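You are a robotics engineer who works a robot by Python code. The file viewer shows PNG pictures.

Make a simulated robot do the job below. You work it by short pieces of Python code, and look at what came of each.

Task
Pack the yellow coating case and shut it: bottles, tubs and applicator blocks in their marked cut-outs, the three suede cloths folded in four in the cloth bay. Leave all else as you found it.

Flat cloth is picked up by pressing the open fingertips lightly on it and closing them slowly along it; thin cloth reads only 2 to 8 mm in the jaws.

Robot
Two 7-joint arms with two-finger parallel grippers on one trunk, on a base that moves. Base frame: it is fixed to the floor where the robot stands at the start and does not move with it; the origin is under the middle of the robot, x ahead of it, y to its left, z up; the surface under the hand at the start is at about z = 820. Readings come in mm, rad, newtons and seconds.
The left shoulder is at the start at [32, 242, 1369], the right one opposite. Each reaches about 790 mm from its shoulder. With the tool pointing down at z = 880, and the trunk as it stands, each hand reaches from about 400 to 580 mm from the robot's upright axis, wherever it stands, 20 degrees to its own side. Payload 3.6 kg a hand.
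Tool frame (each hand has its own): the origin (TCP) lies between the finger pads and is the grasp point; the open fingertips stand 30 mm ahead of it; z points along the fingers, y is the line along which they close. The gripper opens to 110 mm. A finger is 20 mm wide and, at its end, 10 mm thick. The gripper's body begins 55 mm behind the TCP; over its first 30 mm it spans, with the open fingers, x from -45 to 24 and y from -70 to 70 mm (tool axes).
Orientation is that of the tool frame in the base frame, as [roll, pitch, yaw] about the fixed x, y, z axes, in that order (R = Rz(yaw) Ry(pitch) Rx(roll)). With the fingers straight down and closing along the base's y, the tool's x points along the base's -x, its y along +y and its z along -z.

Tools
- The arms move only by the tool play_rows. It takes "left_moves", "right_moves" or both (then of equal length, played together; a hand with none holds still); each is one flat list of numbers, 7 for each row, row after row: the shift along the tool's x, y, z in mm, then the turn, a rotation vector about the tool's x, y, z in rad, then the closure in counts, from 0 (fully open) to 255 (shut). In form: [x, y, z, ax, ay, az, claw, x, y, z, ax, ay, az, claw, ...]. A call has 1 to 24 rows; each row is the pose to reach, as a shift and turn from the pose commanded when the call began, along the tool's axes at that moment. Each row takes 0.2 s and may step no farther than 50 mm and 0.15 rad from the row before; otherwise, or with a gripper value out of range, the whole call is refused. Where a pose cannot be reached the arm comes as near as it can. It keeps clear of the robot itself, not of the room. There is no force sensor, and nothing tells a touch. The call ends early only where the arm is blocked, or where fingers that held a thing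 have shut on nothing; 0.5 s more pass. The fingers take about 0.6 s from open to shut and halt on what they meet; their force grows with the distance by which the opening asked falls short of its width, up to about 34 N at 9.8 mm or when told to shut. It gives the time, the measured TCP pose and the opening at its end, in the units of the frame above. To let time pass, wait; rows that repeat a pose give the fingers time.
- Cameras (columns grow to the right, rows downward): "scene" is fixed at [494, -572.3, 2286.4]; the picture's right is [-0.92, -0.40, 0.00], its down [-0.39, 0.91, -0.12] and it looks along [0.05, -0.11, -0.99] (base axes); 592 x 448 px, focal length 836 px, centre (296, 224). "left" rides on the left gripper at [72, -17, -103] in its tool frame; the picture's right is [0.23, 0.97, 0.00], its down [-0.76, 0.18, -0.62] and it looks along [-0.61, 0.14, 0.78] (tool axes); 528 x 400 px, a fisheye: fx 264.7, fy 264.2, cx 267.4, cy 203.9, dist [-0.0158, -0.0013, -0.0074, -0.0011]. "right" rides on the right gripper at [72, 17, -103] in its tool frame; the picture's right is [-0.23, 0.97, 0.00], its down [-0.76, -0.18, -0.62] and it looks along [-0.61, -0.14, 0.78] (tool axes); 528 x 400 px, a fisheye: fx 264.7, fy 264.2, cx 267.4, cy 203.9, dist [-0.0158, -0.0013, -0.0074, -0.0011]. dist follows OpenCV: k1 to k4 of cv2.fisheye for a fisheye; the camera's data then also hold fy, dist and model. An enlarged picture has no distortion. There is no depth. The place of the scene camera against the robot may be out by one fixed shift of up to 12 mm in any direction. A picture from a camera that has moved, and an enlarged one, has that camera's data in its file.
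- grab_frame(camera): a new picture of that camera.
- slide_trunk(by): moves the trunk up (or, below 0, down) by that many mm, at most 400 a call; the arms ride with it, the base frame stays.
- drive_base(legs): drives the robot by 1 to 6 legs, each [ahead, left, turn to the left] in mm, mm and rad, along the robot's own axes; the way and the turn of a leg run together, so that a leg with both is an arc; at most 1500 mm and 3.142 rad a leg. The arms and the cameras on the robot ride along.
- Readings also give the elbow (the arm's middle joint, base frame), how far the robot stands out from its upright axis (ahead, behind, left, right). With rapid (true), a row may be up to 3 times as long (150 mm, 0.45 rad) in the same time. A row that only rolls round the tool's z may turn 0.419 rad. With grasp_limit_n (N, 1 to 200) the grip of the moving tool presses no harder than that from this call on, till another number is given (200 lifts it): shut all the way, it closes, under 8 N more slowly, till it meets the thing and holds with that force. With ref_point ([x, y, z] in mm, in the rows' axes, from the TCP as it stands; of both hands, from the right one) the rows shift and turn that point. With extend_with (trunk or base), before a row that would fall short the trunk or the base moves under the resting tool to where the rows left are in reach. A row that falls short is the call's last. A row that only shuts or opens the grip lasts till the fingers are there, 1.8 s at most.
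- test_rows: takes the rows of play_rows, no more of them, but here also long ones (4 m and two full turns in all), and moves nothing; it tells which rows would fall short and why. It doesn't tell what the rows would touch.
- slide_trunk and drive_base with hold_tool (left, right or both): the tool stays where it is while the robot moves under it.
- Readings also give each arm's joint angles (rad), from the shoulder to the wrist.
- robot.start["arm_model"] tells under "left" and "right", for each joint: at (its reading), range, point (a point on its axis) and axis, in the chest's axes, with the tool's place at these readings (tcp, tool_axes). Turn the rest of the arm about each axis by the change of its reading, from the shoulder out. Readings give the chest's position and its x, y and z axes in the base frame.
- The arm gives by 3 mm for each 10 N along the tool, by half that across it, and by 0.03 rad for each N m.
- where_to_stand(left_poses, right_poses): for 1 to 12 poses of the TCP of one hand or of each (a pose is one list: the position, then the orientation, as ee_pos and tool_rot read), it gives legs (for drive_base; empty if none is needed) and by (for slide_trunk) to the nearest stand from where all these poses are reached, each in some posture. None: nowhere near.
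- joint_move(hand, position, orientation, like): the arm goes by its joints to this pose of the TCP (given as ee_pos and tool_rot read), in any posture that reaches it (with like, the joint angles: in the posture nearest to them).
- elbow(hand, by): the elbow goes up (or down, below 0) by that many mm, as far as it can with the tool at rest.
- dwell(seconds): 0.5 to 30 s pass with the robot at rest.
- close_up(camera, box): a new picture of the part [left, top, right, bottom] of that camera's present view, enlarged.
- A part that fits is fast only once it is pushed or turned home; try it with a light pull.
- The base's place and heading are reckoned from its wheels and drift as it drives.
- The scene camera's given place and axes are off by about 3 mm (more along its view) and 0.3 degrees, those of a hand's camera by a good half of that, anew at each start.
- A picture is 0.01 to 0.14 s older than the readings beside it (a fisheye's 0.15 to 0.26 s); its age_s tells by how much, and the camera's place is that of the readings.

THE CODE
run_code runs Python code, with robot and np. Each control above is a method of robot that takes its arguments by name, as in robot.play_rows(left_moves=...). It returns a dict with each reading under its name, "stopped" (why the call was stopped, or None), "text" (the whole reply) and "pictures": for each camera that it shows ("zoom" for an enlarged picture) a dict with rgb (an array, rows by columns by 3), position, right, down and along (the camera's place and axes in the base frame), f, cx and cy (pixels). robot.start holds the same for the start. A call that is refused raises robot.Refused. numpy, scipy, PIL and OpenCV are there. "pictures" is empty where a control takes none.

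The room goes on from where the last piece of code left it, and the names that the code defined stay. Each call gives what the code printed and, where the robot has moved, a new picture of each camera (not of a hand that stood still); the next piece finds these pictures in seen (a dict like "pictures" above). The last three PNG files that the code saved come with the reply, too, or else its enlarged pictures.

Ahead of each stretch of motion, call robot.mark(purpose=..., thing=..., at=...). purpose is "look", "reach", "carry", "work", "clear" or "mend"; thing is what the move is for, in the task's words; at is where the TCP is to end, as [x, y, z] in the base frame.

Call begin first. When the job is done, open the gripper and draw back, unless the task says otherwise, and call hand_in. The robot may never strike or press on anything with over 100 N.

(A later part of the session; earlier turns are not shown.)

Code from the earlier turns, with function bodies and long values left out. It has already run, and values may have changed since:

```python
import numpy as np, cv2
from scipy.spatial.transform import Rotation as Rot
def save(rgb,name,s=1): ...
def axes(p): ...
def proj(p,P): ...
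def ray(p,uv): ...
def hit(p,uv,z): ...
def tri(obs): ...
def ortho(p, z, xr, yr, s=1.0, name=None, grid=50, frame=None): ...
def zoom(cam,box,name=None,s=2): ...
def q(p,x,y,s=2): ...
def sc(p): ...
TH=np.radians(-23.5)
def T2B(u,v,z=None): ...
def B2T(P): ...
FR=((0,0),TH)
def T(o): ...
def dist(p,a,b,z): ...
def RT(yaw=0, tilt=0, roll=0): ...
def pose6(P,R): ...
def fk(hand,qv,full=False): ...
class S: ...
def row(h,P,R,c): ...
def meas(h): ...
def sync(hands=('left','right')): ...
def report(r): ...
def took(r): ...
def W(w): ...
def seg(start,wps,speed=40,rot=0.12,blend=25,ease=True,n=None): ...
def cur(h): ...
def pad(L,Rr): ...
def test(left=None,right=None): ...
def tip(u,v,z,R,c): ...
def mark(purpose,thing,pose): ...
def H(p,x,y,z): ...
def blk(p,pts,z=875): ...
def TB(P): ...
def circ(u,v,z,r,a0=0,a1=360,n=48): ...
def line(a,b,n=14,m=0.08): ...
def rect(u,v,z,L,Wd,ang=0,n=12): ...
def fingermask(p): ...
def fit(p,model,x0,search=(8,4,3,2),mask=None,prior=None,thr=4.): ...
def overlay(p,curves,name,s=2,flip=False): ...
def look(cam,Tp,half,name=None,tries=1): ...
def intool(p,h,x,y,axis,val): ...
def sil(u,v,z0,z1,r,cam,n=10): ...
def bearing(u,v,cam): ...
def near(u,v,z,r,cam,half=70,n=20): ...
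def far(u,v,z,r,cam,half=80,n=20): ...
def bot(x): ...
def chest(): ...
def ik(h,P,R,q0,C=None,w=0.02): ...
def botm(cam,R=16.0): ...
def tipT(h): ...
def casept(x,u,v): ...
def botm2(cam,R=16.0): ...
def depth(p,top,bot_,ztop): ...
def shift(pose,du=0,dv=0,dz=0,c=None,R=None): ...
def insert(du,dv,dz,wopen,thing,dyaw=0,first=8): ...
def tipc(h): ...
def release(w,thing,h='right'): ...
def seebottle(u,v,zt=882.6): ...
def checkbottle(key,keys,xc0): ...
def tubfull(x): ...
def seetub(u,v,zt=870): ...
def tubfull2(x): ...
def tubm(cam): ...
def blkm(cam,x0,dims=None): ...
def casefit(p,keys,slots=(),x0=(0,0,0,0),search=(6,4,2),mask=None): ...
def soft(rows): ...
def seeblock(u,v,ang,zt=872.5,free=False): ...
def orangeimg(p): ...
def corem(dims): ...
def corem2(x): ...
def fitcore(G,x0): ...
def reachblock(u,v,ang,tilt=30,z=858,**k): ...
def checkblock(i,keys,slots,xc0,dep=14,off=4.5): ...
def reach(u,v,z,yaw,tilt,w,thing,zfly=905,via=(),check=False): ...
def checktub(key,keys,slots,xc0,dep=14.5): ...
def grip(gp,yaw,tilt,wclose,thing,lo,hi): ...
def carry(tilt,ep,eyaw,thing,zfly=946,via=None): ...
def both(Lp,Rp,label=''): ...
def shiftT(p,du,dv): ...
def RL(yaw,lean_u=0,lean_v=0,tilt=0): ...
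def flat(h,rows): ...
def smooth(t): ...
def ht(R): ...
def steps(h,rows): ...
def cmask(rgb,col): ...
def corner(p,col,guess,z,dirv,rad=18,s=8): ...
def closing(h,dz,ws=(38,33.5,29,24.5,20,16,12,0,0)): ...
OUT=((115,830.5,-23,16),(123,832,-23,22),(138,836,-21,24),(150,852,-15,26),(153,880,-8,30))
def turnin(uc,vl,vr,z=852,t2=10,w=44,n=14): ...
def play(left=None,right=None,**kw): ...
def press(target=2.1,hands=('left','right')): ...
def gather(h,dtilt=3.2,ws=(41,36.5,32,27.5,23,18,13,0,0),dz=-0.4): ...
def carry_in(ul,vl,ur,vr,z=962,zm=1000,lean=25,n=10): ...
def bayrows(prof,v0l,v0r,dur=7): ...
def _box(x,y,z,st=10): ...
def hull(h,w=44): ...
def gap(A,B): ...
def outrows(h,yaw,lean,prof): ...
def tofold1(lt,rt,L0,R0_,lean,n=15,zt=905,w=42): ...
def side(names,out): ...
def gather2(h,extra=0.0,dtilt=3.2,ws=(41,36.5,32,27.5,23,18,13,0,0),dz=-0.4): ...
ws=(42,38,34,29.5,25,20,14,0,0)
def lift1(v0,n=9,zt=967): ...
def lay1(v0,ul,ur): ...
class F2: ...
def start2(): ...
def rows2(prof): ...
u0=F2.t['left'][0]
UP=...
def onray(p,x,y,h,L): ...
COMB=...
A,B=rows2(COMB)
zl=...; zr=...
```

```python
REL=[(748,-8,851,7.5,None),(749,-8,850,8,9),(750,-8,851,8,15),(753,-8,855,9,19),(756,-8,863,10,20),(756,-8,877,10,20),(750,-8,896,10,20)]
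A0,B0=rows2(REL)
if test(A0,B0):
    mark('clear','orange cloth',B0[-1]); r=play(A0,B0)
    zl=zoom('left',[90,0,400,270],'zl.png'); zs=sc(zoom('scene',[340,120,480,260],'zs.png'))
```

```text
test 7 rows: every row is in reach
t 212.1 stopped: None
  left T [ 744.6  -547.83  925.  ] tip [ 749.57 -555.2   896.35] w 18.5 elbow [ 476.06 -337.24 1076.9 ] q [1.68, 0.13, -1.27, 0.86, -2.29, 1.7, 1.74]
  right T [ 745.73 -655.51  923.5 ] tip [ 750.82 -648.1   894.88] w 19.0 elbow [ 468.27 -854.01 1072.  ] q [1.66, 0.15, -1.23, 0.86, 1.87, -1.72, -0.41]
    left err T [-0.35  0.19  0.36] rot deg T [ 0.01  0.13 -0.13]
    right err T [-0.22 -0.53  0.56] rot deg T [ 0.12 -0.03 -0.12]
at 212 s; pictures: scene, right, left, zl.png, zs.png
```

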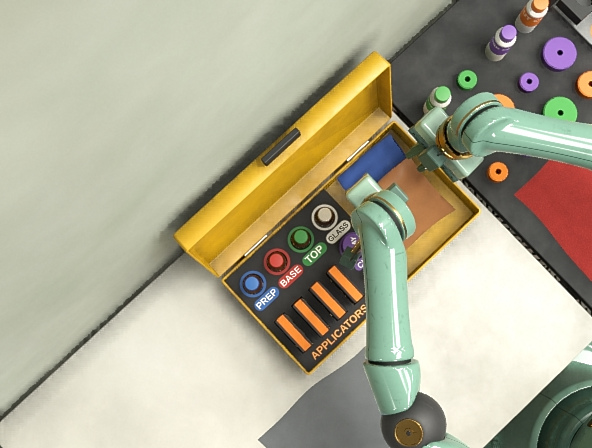

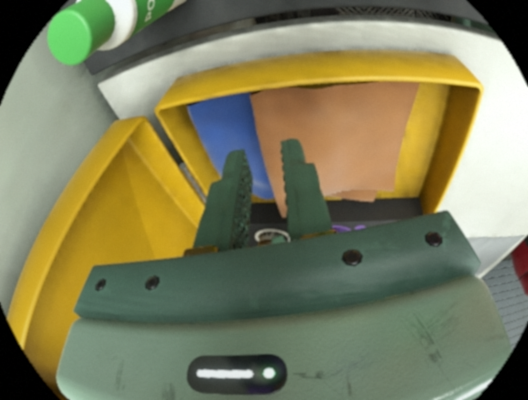

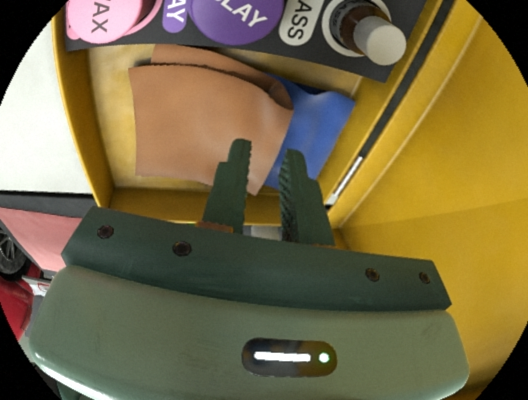

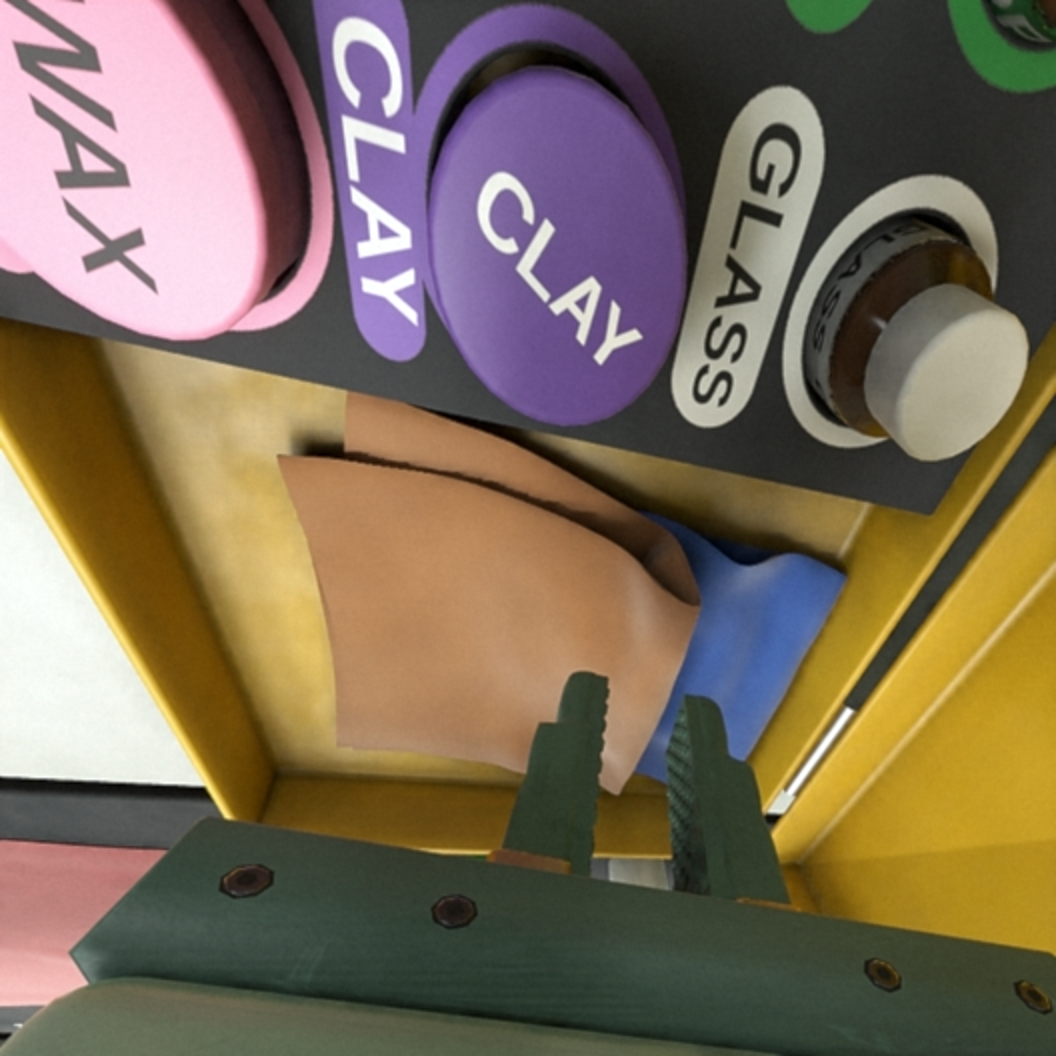

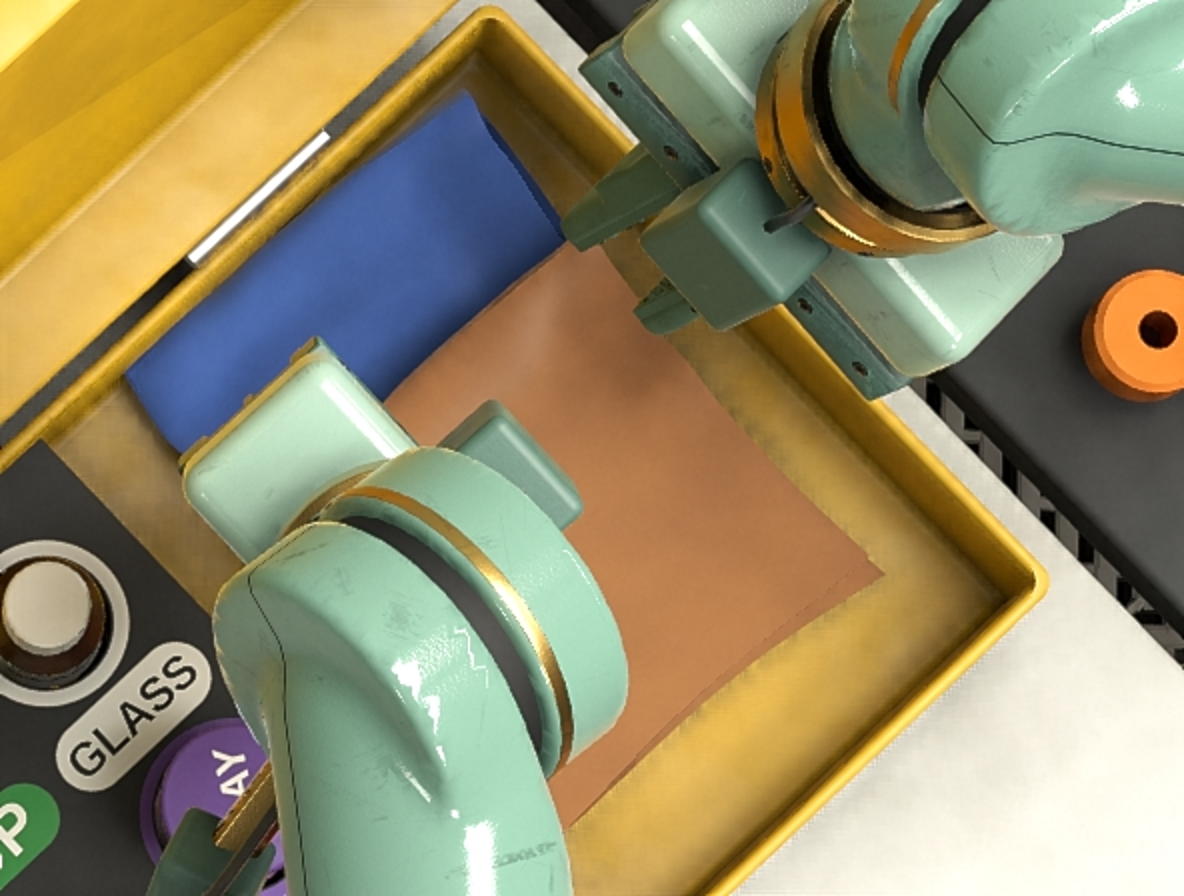

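```python
def tofold1(lt,rt,n=14,zt=908,w=42,hd=180):
    A=[];B=[]; tl=tipc('left'); tr=tipc('right')
    lean=10; t0=14.2
    for i in range(1,n+1):
        f=i/n; g=np.interp(f,[0,.07,.85,.93,1],[0,.05,.93,.98,1]); k=np.clip((f-.14)/.86,0,1); gv=smooth(np.clip((f-.35)/.65,0,1))
        gl=smooth(np.clip((f-.1)/.9,0,1))
        zl_=np.interp(f,[0,.15,.72,1],[tl[2],zt+3,zt,lt[2]]); zr_=np.interp(f,[0,.15,.6,1],[tr[2],zt+3,zt,rt[2]])
        ww=W(20+(w-20)*min(1,f*2))
        A.append(tip(tl[0]+(lt[0]-tl[0])*gl,tl[1]+(lt[1]-tl[1])*smooth(f)+14*np.sin(np.pi*f),zl_,RL(270+(hd-270)*k,lean*(1-gl),0,t0*(1-k)),ww))
        B.append(tip(tr[0]+(rt[0]-tr[0])*g,tr[1]+(rt[1]-tr[1])*gv,zr_,RL(90+(hd-90)*k,lean*(1-min(1,f*2)),-0.55*k,t0*(1-k)),ww))
    return A,B
A,B=tofold1((573,-541,858),(365,-528,858),hd=177)
print(steps('left',A),steps('right',B),gap(A,B))
if test(A,B):
    mark('reach','grey cloth',tip(365,-238,818,RT(177),0)); r=play(A,B)
    zs=look('scene',(717,-589,835),75); ortho(zs,838,(600,840),(-700,-480),4,'bay.png',20,FR)
    zg=look('scene',(455,-243,822),115); ortho(zg,822.5,(300,620),(-400,-80),3,'gr.png',20,FR)
    print(S.last['robot x, y, heading'])
```

```text
(np.float64(20.6), 0.136) (np.float64(38.4), 0.13) [28, 32, 33, 29, 30, 31, 36, 36, 29, 36, 38, 39, 43, 48]
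test 14 rows: every row is in reach
t 215.3 stopped: None
  left T [ 572.77 -541.85  888.3 ] tip [ 572.77 -541.83  858.3 ] w 41.5 elbow [ 468.27 -271.93 1091.9 ] q [1.75, 0.34, -1.6, 1.63, -2.2, 1.85, 0.66]
  right T [ 364.71 -527.31  888.5 ] tip [ 364.7  -527.56  858.5 ] w 42.0 elbow [ 463.59 -795.09 1044.1 ] q [1.59, -0.03, -1.52, 2.02, 2.14, -2.12, -0.33]
    left err T [-0.23 -0.85  0.3 ] rot deg T [ 0.03 -0.   -0.03]
    right err T [-0.29  0.41  0.5 ] rot deg T [ 0.06  0.03 -0.09]
[-180.7, -560.6, -0.424]
at 215 s; pictures: scene, right, left, bay.png, gr.png
```

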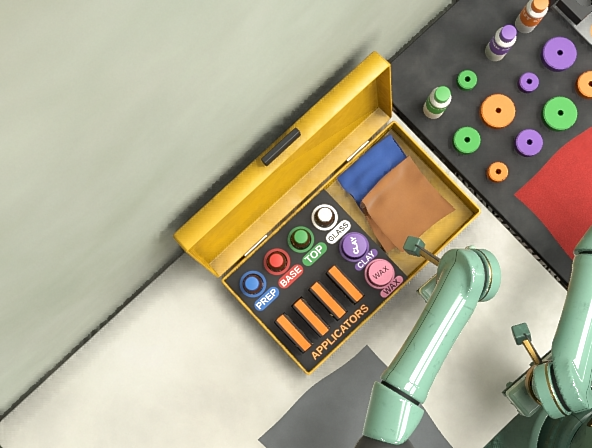

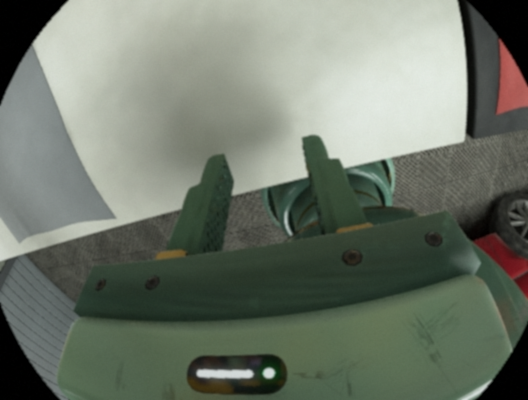

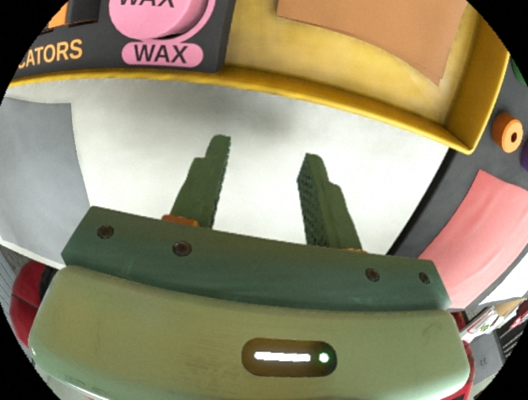

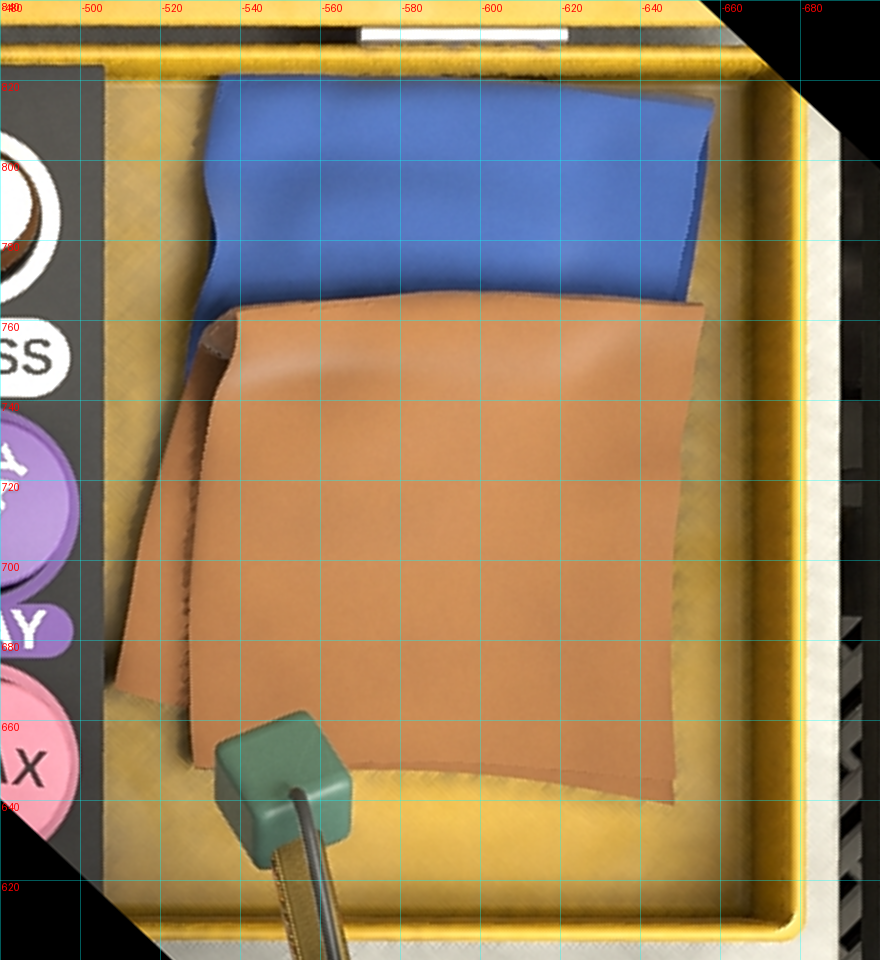

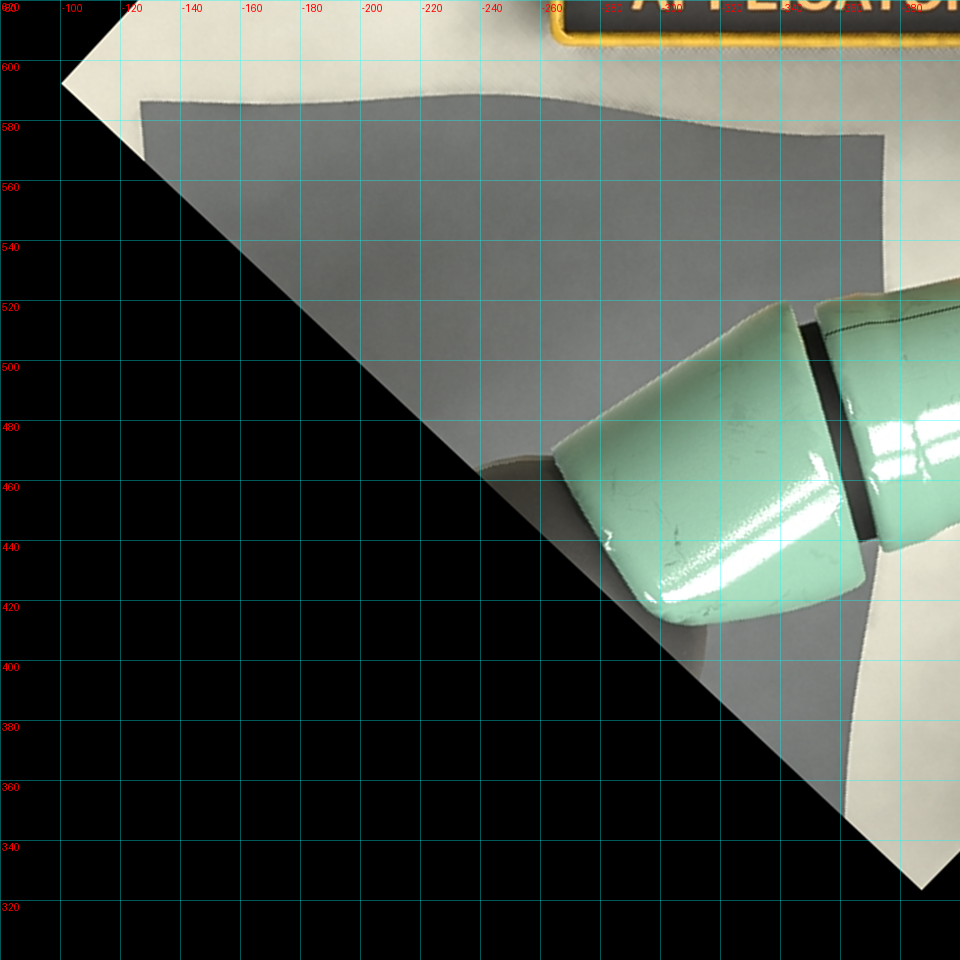

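```python
def baseT():
    x,y,a=S.last['robot x, y, heading']; return B2T(np.array([x,y,0.]))[:2],np.degrees(a-TH)
def goto(u,v):
    x,y,a=S.last['robot x, y, heading']; d=T2B(u,v,0)[:2]-np.array([x,y]); c,s=np.cos(a),np.sin(a)
    leg=[float(c*d[0]+s*d[1]),float(-s*d[0]+c*d[1]),0.0]; print('leg',leg)
    r=took(robot.drive_base(legs=[leg])); sync(); print(baseT()); return r
r=goto(58,-296.5)
pl=robot.grab_frame(camera='left')['pictures']['left']; pr=robot.grab_frame(camera='right')['pictures']['right']
ortho(pl,819.5,(300,620),(-400,-80),2.5,'a.png',20,FR);ortho(pr,819,(300,620),(-400,-80),2.5,'b.png',20,FR); side(['a.png','b.png'],'gr.png')
```

```text
leg [-3.836934388969425, 289.632472767204, 0.0]
t 217.7 stopped: None
  left T [ 573.96 -247.67  888.5 ] tip [ 573.96 -247.69  858.5 ] w 41.5 elbow [ 468.39   21.45 1092.  ] q [1.75, 0.34, -1.6, 1.63, -2.2, 1.85, 0.67]
  right T [ 365.9  -234.11  888.5 ] tip [ 365.82 -234.43  858.5 ] w 42.0 elbow [ 463.85 -502.52 1044.  ] q [1.59, -0.02, -1.52, 2.02, 2.15, -2.12, -0.34]
(array([  64.35, -292.94]), np.float64(-0.7361147340338206))
at 218 s; pictures: scene, right, left, gr.png
```

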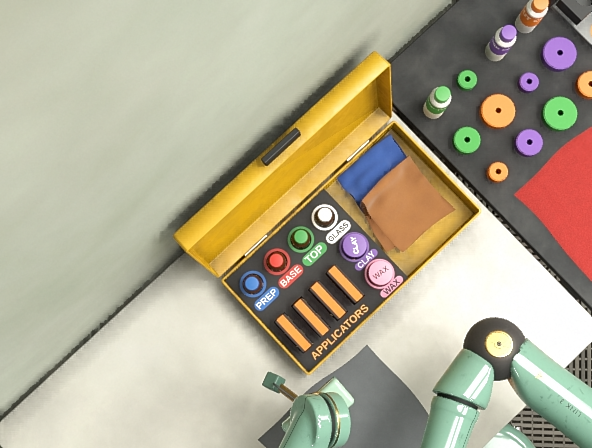

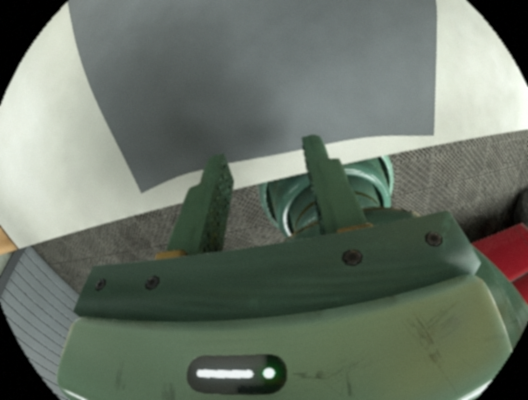

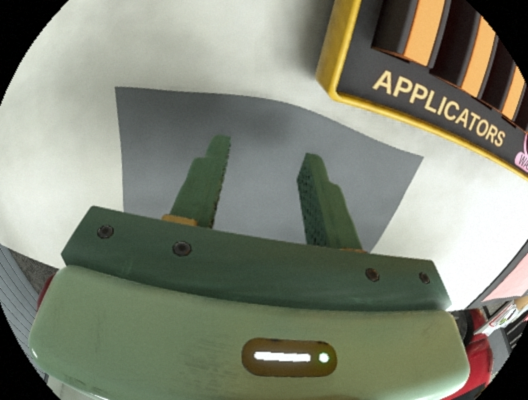

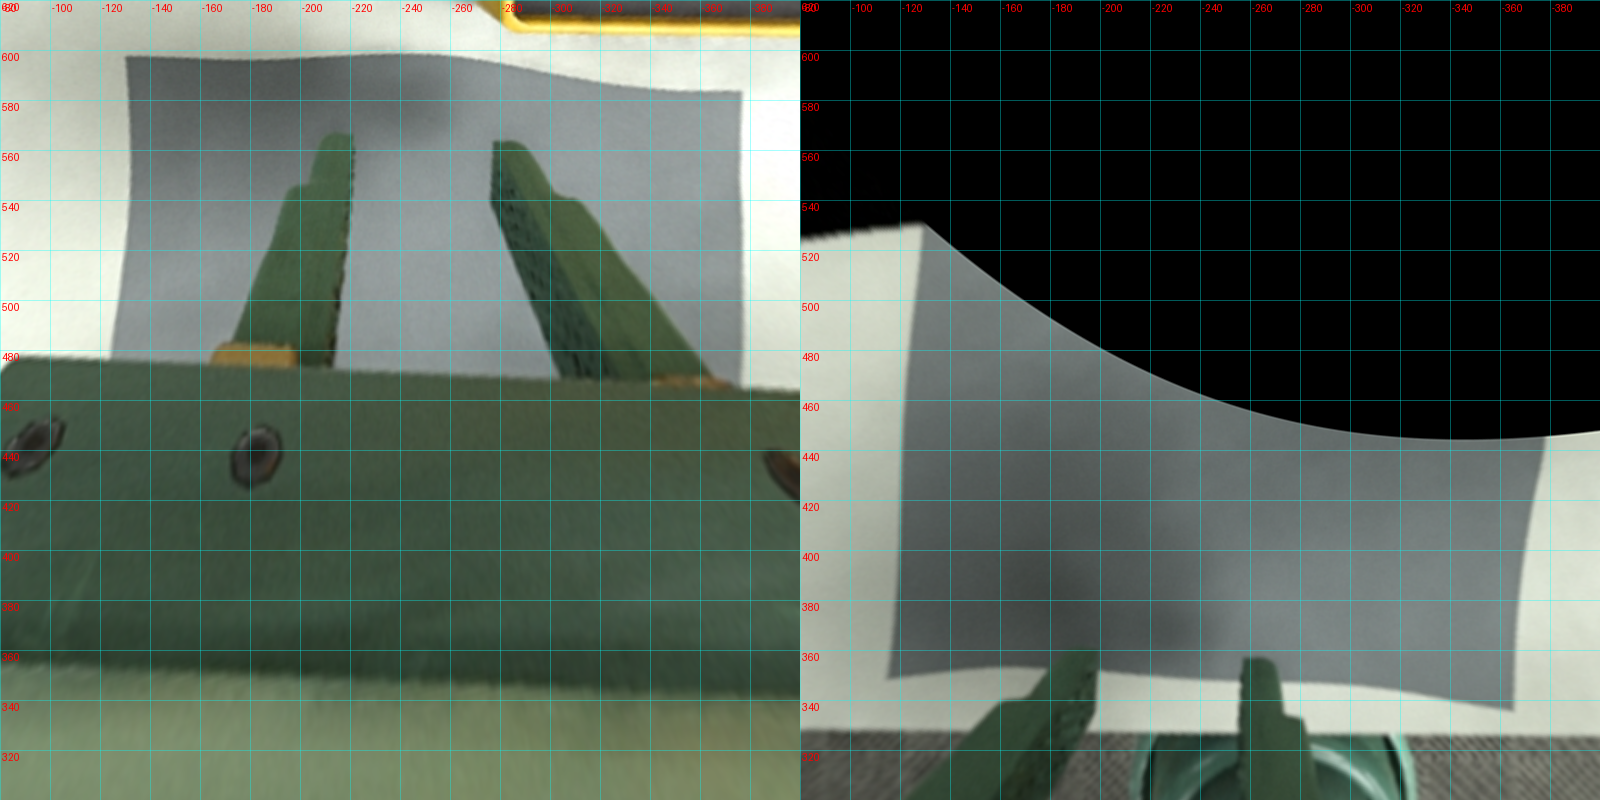

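```python
A=[tip(576,-252.6+k,z,RT(177,0),W(42)) for z,k in ((846,2),(829,0.3),(821,0),(817.6,0))]
B=[tip(370,-241.5+k,z,RL(177,0,-0.55),W(42)) for z,k in ((846,3),(829,0.4),(820.5,0),(816.7,0))]
r=play(A,B)
pl=robot.grab_frame(camera='left')['pictures']['left']; pr=robot.grab_frame(camera='right')['pictures']['right']
ortho(pl,819.5,(300,620),(-400,-80),2.5,'a.png',20,FR);ortho(pr,819,(300,620),(-400,-80),2.5,'b.png',20,FR); side(['a.png','b.png'],'gr.png')
```

```text
t 218.7 stopped: None
  left T [ 575.51 -253.98  849.7 ] tip [ 575.57 -254.    819.7 ] w 41.5 elbow [ 468.25   13.76 1069.1 ] q [1.68, 0.32, -1.62, 1.59, -2.24, 1.78, 0.69]
  right T [ 370.45 -242.06  848.6 ] tip [ 370.43 -242.32  818.6 ] w 42.0 elbow [ 456.12 -514.82 1011.  ] q [1.49, 0.01, -1.57, 2.01, 2.01, -2.11, -0.4]
    left err T [-0.49 -1.38  2.1 ] rot deg T [-0.03 -0.11  0.2 ]
    right err T [ 0.45 -0.85  1.9 ] rot deg T [0.06 0.03 0.03]
at 219 s; pictures: scene, right, left, gr.png
```

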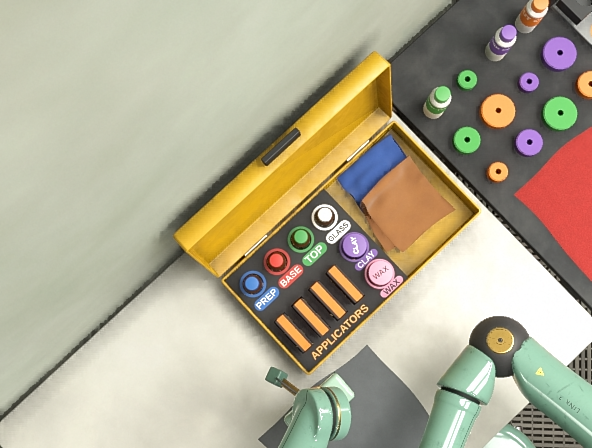

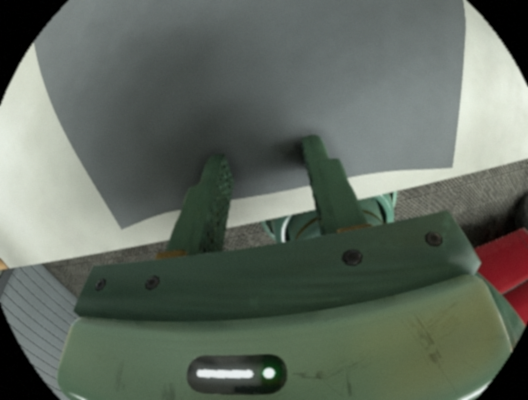

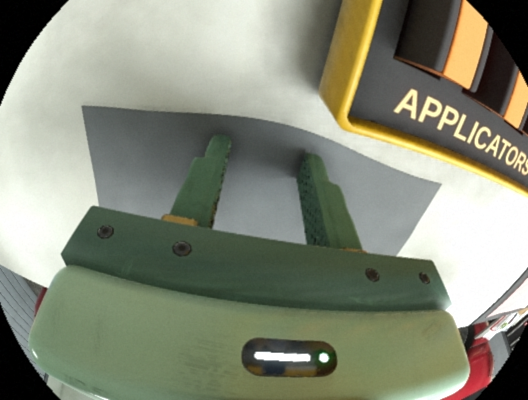

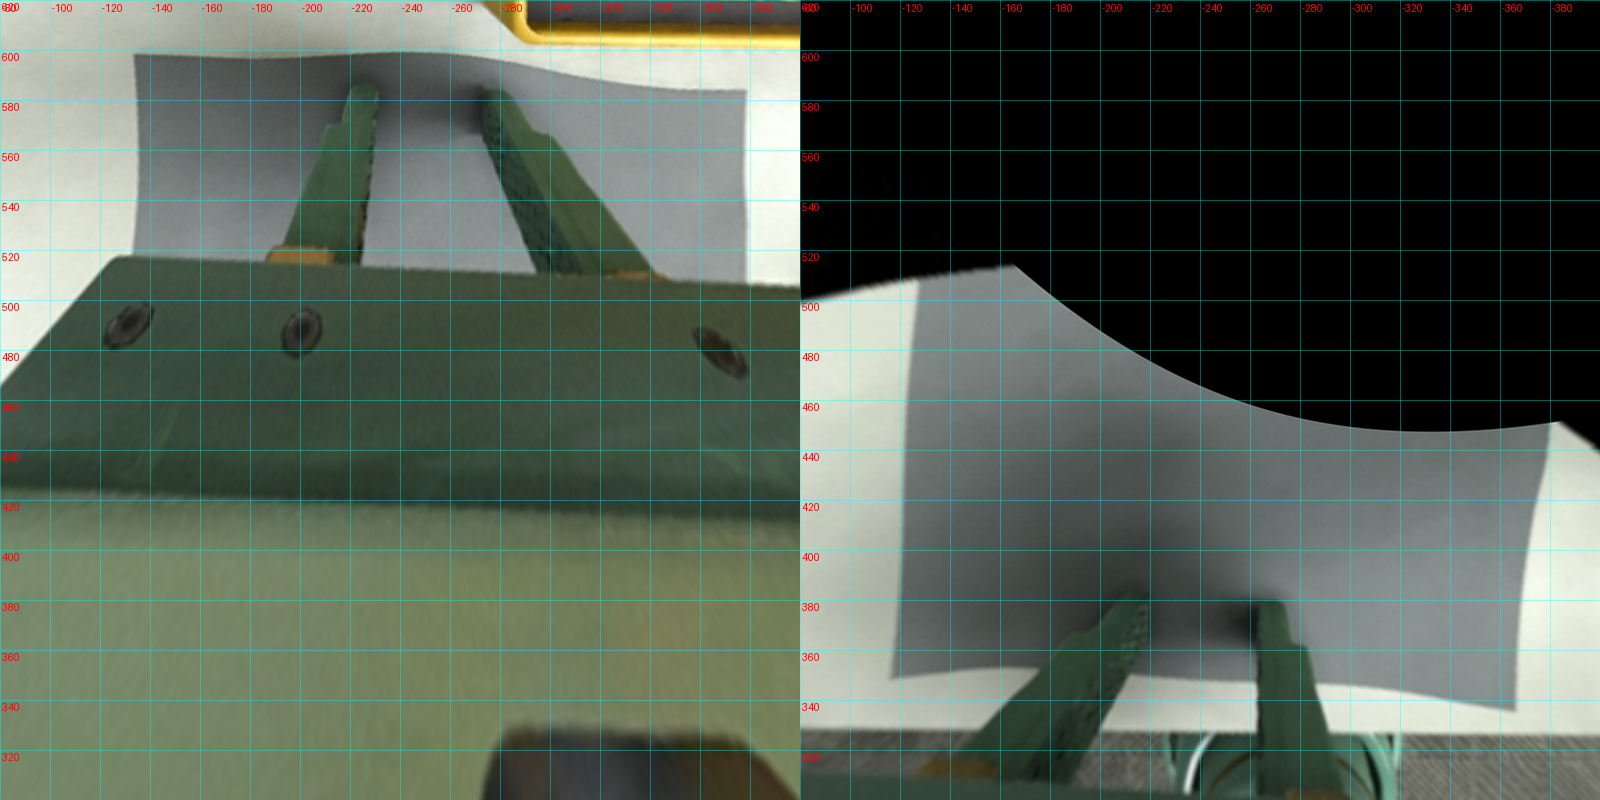

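```python
r=play(gather2('left',0.2,ws=ws),gather2('right',0.6,ws=ws))
pl=robot.grab_frame(camera='left')['pictures']['left']; pr=robot.grab_frame(camera='right')['pictures']['right']
ortho(pl,819.5,(300,620),(-400,-80),2.5,'a.png',20,FR);ortho(pr,819,(300,620),(-400,-80),2.5,'b.png',20,FR); side(['a.png','b.png'],'gr.png')
```

```text
t 220.6 stopped: None
  left T [ 577.29 -254.08  850.  ] tip [ 575.77 -253.98  820.04] w 2.0 elbow [ 469.38    8.9  1069.9 ] q [1.68, 0.3, -1.62, 1.54, -2.2, 1.81, 0.63]
  right T [ 371.75 -242.04  848.7 ] tip [ 370.33 -242.16  818.73] w 1.8 elbow [ 455.88 -519.29 1008.2 ] q [1.48, 0.03, -1.55, 1.99, 2.04, -2.1, -0.43]
    left err T [-0.39 -1.39  2.49] rot deg T [ 0.02 -0.28  0.08]
    right err T [ 0.06 -0.75  2.49] rot deg T [ 0.15 -0.49 -0.06]
at 221 s; pictures: scene, right, left, gr.png
```

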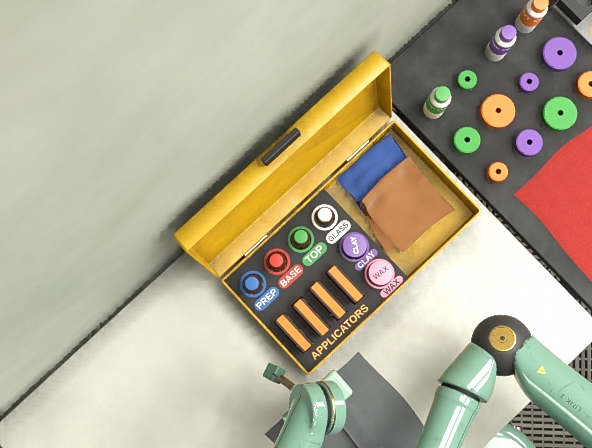

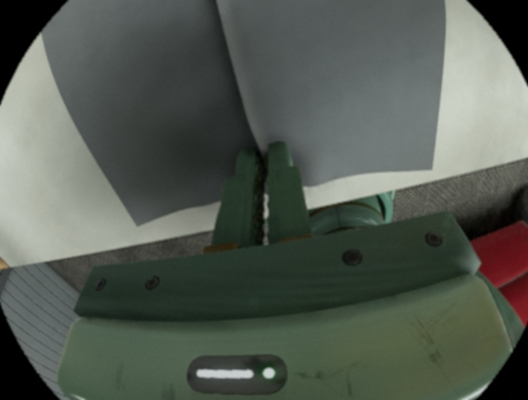

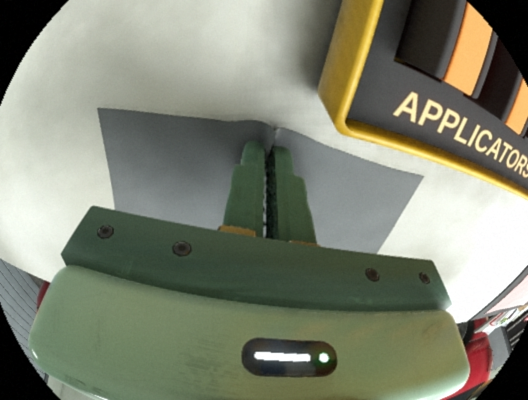

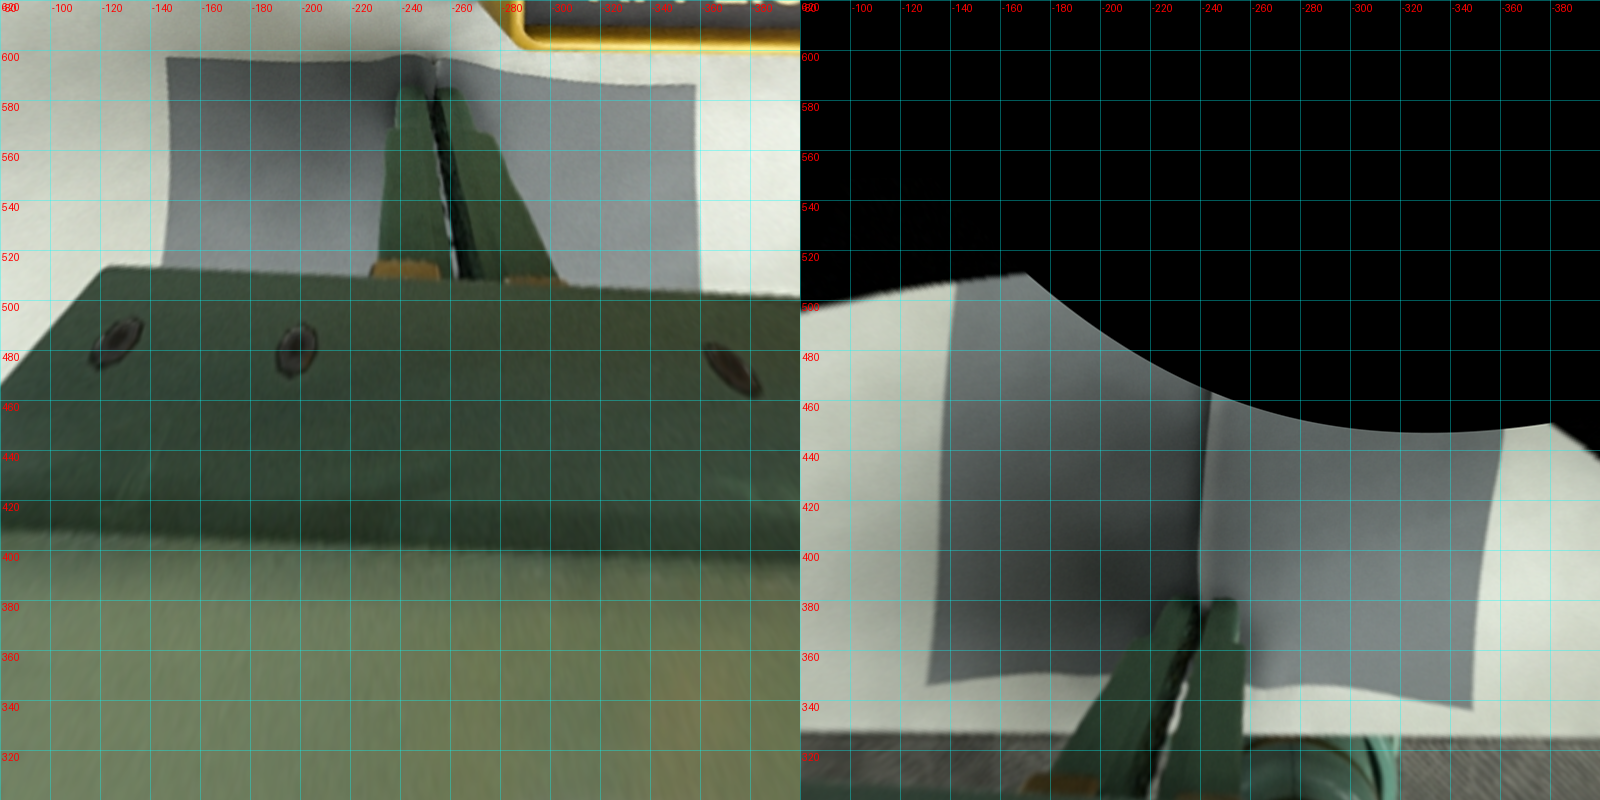

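```python
A,B=lift1(baseT()[0][1]-65.5)
if test(A,B):
    mark('carry','grey cloth',tip(367,-652,967,RT(180),0)); r=play(A,B)
    assert r['left_grip_width']>0.8 and r['right_grip_width']>0.8
    pl=robot.grab_frame(camera='left')['pictures']['left']; save(pl['rgb'],'l.png',1)
```

```text
test 9 rows: every row is in reach
t 223.5 stopped: None
  left T [ 576.31 -358.64  996.7 ] tip [ 576.22 -358.6   966.7 ] w 2.0 elbow [ 471.31  -90.58 1160.9 ] q [1.97, -0.02, -1.54, 1.26, -2.08, 2.02, 0.62]
  right T [ 369.7  -358.96  996.4 ] tip [ 369.64 -358.97  966.4 ] w 1.8 elbow [ 456.33 -630.43 1137.  ] q [1.87, 0.38, -1.32, 2.35, 2.56, -2.13, -0.42]
    left err T [ 0.29  0.2  -0.3 ] rot deg T [ 0.09  0.17 -0.28]
    right err T [-0.32 -0.11 -0.6 ] rot deg T [-0.02  0.11 -0.11]
at 224 s; pictures: scene, right, left, l.png
```

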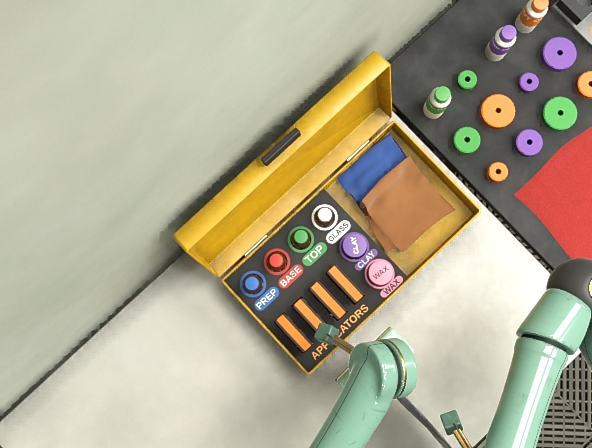

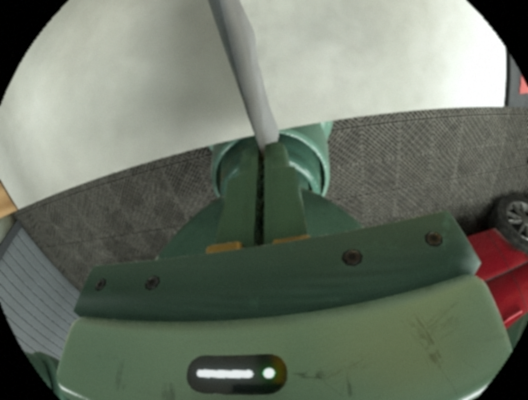

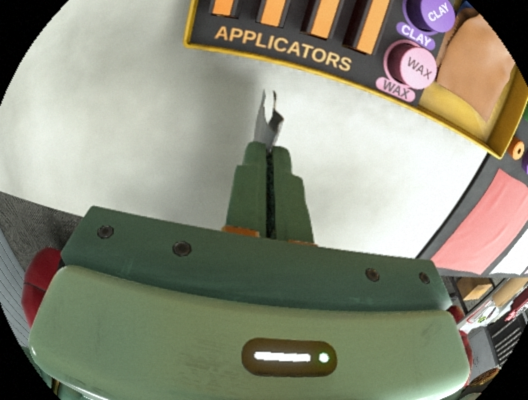

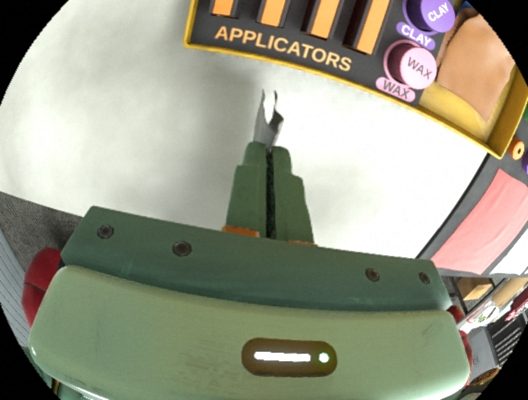

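```python
r=goto(63,-585)
pl=robot.grab_frame(camera='left')['pictures']['left']; pr=robot.grab_frame(camera='right')['pictures']['right']
ortho(pl,862,(540,700),(-720,-440),3,'a.png',20,FR);ortho(pr,818,(290,450),(-720,-440),3,'b.png',20,FR); side(['a.png','b.png'],'gr.png')
```

```text
leg [2.3335133229324185, -291.64891537767727, 0.0]
t 226.4 stopped: None
  left T [ 572.73 -653.86  996.6 ] tip [ 572.64 -653.81  966.6 ] w 2.0 elbow [ 471.28 -383.92 1160.9 ] q [1.97, -0.01, -1.54, 1.26, -2.08, 2.02, 0.62]
  right T [ 366.72 -652.05  996.3 ] tip [ 366.66 -652.03  966.3 ] w 1.8 elbow [ 450.69 -923.92 1136.9 ] q [1.87, 0.38, -1.32, 2.35, 2.56, -2.13, -0.42]
(array([  58.23, -577.8 ]), np.float64(-1.4809598677038913))
at 228 s; pictures: scene, right, left, gr.png
```

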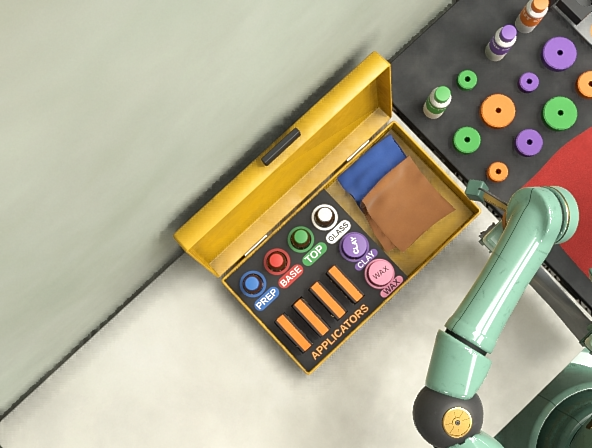

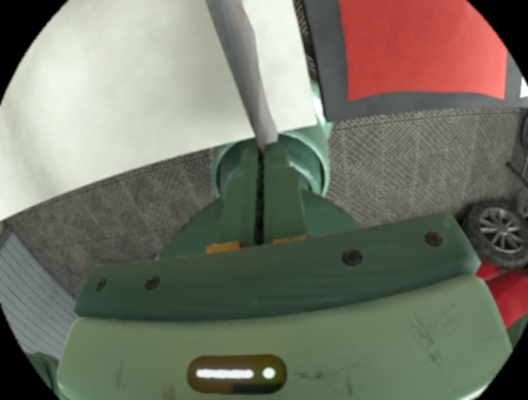

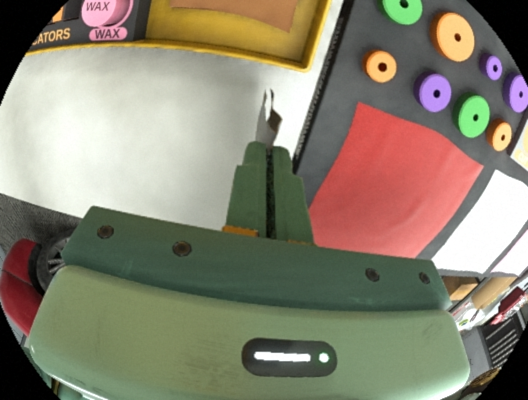

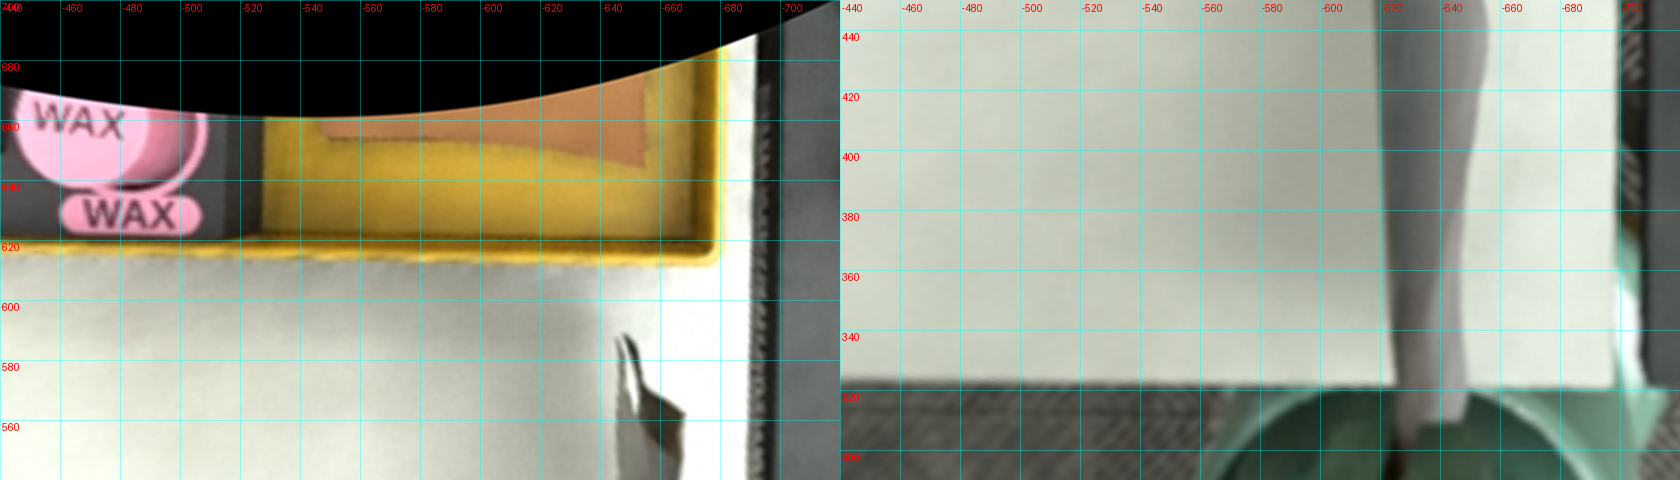

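```python
V0=-652; ul,ur=572.5,366.5
A2,B2=lay1(V0,ul,ur)
if test(A2,B2):
    mark('work','grey cloth',B2[-1]); r=play(A2,B2)
    zs=look('scene',(455,-590,822),100,'zs.png')
```

```text
test 9 rows: every row is in reach
t 231.1 stopped: None
  left T [ 572.6  -526.66  857.8 ] tip [ 572.55 -538.33  830.16] w 2.0 elbow [ 431.71 -200.38 1022.9 ] q [1.47, 0.59, -1.37, 1.76, -2.11, 1.51, 0.7]
  right T [ 367.27 -527.17  857.9 ] tip [ 367.29 -538.98  830.32] w 1.8 elbow [ 450.43 -724.7  1083.9 ] q [1.74, -0.26, -1.76, 1.72, 2.44, -2.22, -0.38]
    left err T [ 0.1  -0.38  0.18] rot deg T [0.1  0.11 0.07]
    right err T [ 0.77 -0.9   0.28] rot deg T [-0.18 -0.11 -0.16]
at 231 s; pictures: scene, right, left, zs.png
```

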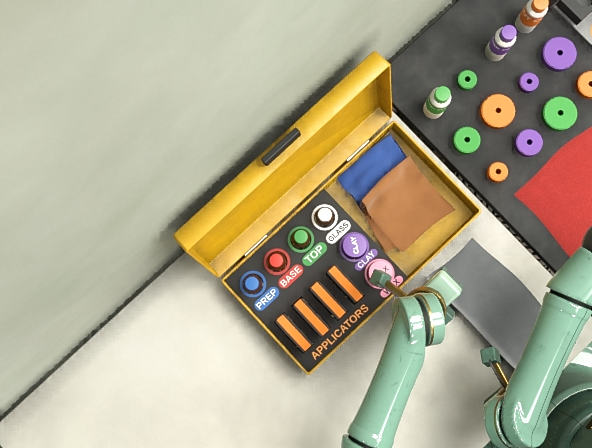

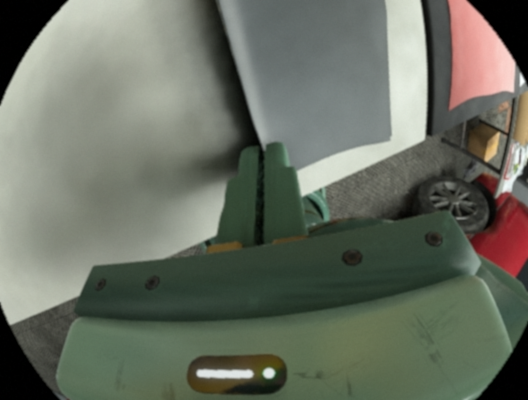

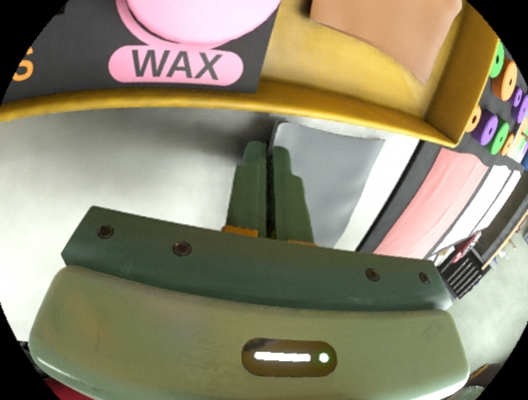

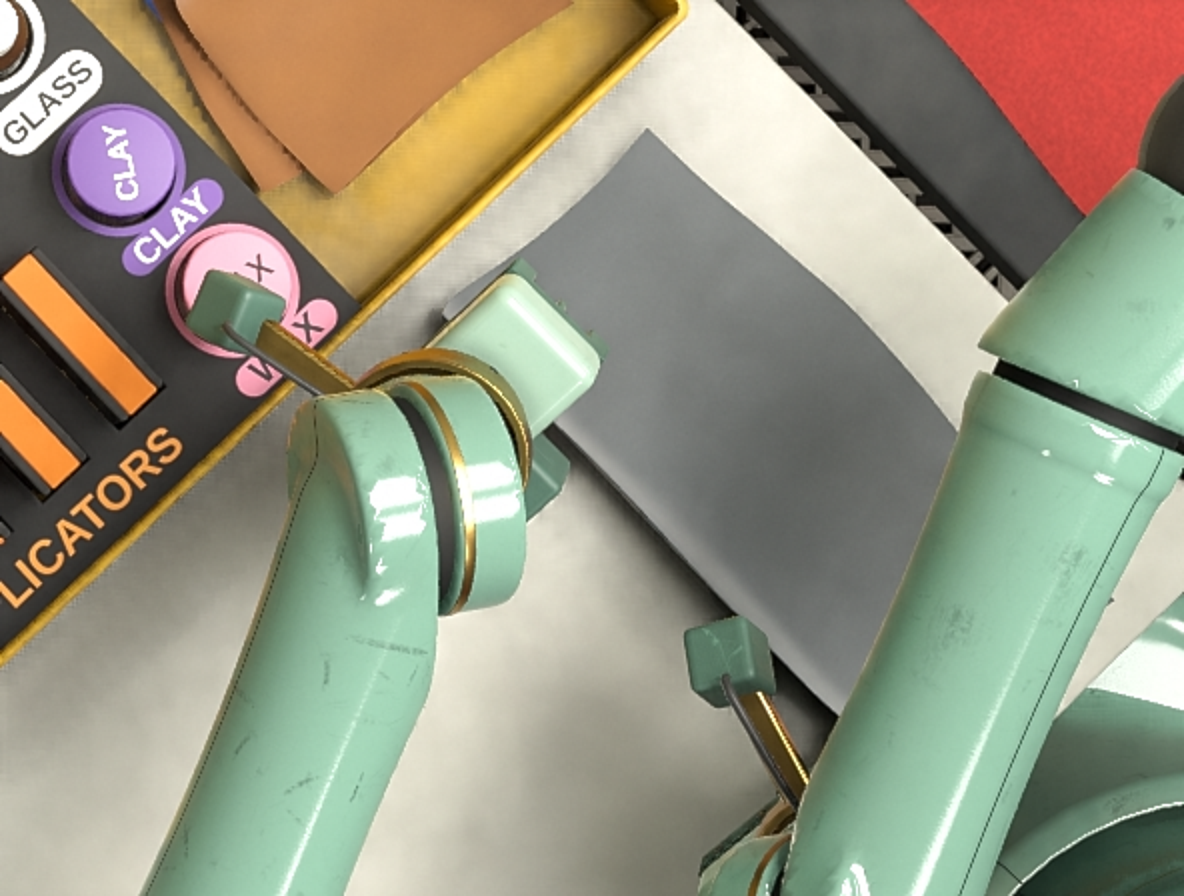

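```python
A=[tip(ul,V0+dv,z,RL(180,0,lv),W(w)) for dv,z,lv,w in OUT]; B=[tip(ur,V0+dv,z,RL(180,0,lv),W(w)) for dv,z,lv,w in OUT]
sv=dict(S.cmd); S.cmd['left']=A[-1][:2]; S.cmd['right']=B[-1][:2]
A1,B1=turnin(461,-548,-641,z=850,t2=11,w=42); S.cmd.update(sv)
if test(A+A1,B+B1):
    mark('clear','grey cloth',B[-1]); r=play(A,B)
    assert r['left_grip_width']>25 and r['right_grip_width']>25
    mark('reach','grey cloth',tip(461,-641,820,RT(90,11),0)); r=play(soft(A1),soft(B1))
    pl=robot.grab_frame(camera='left')['pictures']['left']; pr=robot.grab_frame(camera='right')['pictures']['right']
    ortho(pl,821,(300,620),(-700,-480),3,'a.png',20,FR);ortho(pr,820,(300,620),(-700,-480),3,'b.png',20,FR)
    zs=look('scene',(455,-590,822),100); ortho(zs,823,(300,620),(-700,-480),3,'c.png',20,FR); side(['a.png','b.png','c.png'],'gr.png')
```

```text
test 19 rows: every row is in reach
t 232.5 stopped: None
  left T [ 572.69 -494.78  909.9 ] tip [ 572.76 -498.98  880.2 ] w 30.0 elbow [ 447.11 -207.96 1086.1 ] q [1.72, 0.56, -1.49, 1.77, -2.15, 1.8, 0.67]
  right T [ 367.33 -495.2   909.8 ] tip [ 367.48 -499.29  880.08] w 29.8 elbow [ 456.4  -743.69 1085.9 ] q [1.73, -0.19, -1.55, 1.82, 2.33, -2.17, -0.39]
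    left err T [0.19 0.05 0.19] rot deg T [-0.06 -0.11  0.12]
    right err T [ 0.83 -0.38  0.09] rot deg T [ 0.17 -0.29  0.01]
t 235.8 stopped: None
  left T [ 461.4  -543.28  879.5 ] tip [ 461.38 -549.06  850.06] w 43.0 elbow [ 435.24 -226.32  999.9 ] q [1.39, 0.49, -1.28, 2.14, -2.5, 2.0, 2.48]
  right T [ 461.7  -647.28  880.  ] tip [ 461.75 -641.68  850.53] w 42.8 elbow [ 428.67 -970.57 1057.9 ] q [1.62, 0.55, -1.52, 2.14, 1.94, -1.71, 0.51]
    left err T [ 0.4  -1.    0.05] rot deg T [-0.12  0.02 -0.04]
    right err T [ 0.7  -0.56  0.55] rot deg T [-0.23 -0.09 -0.02]
at 236 s; pictures: scene, right, left, gr.png
```

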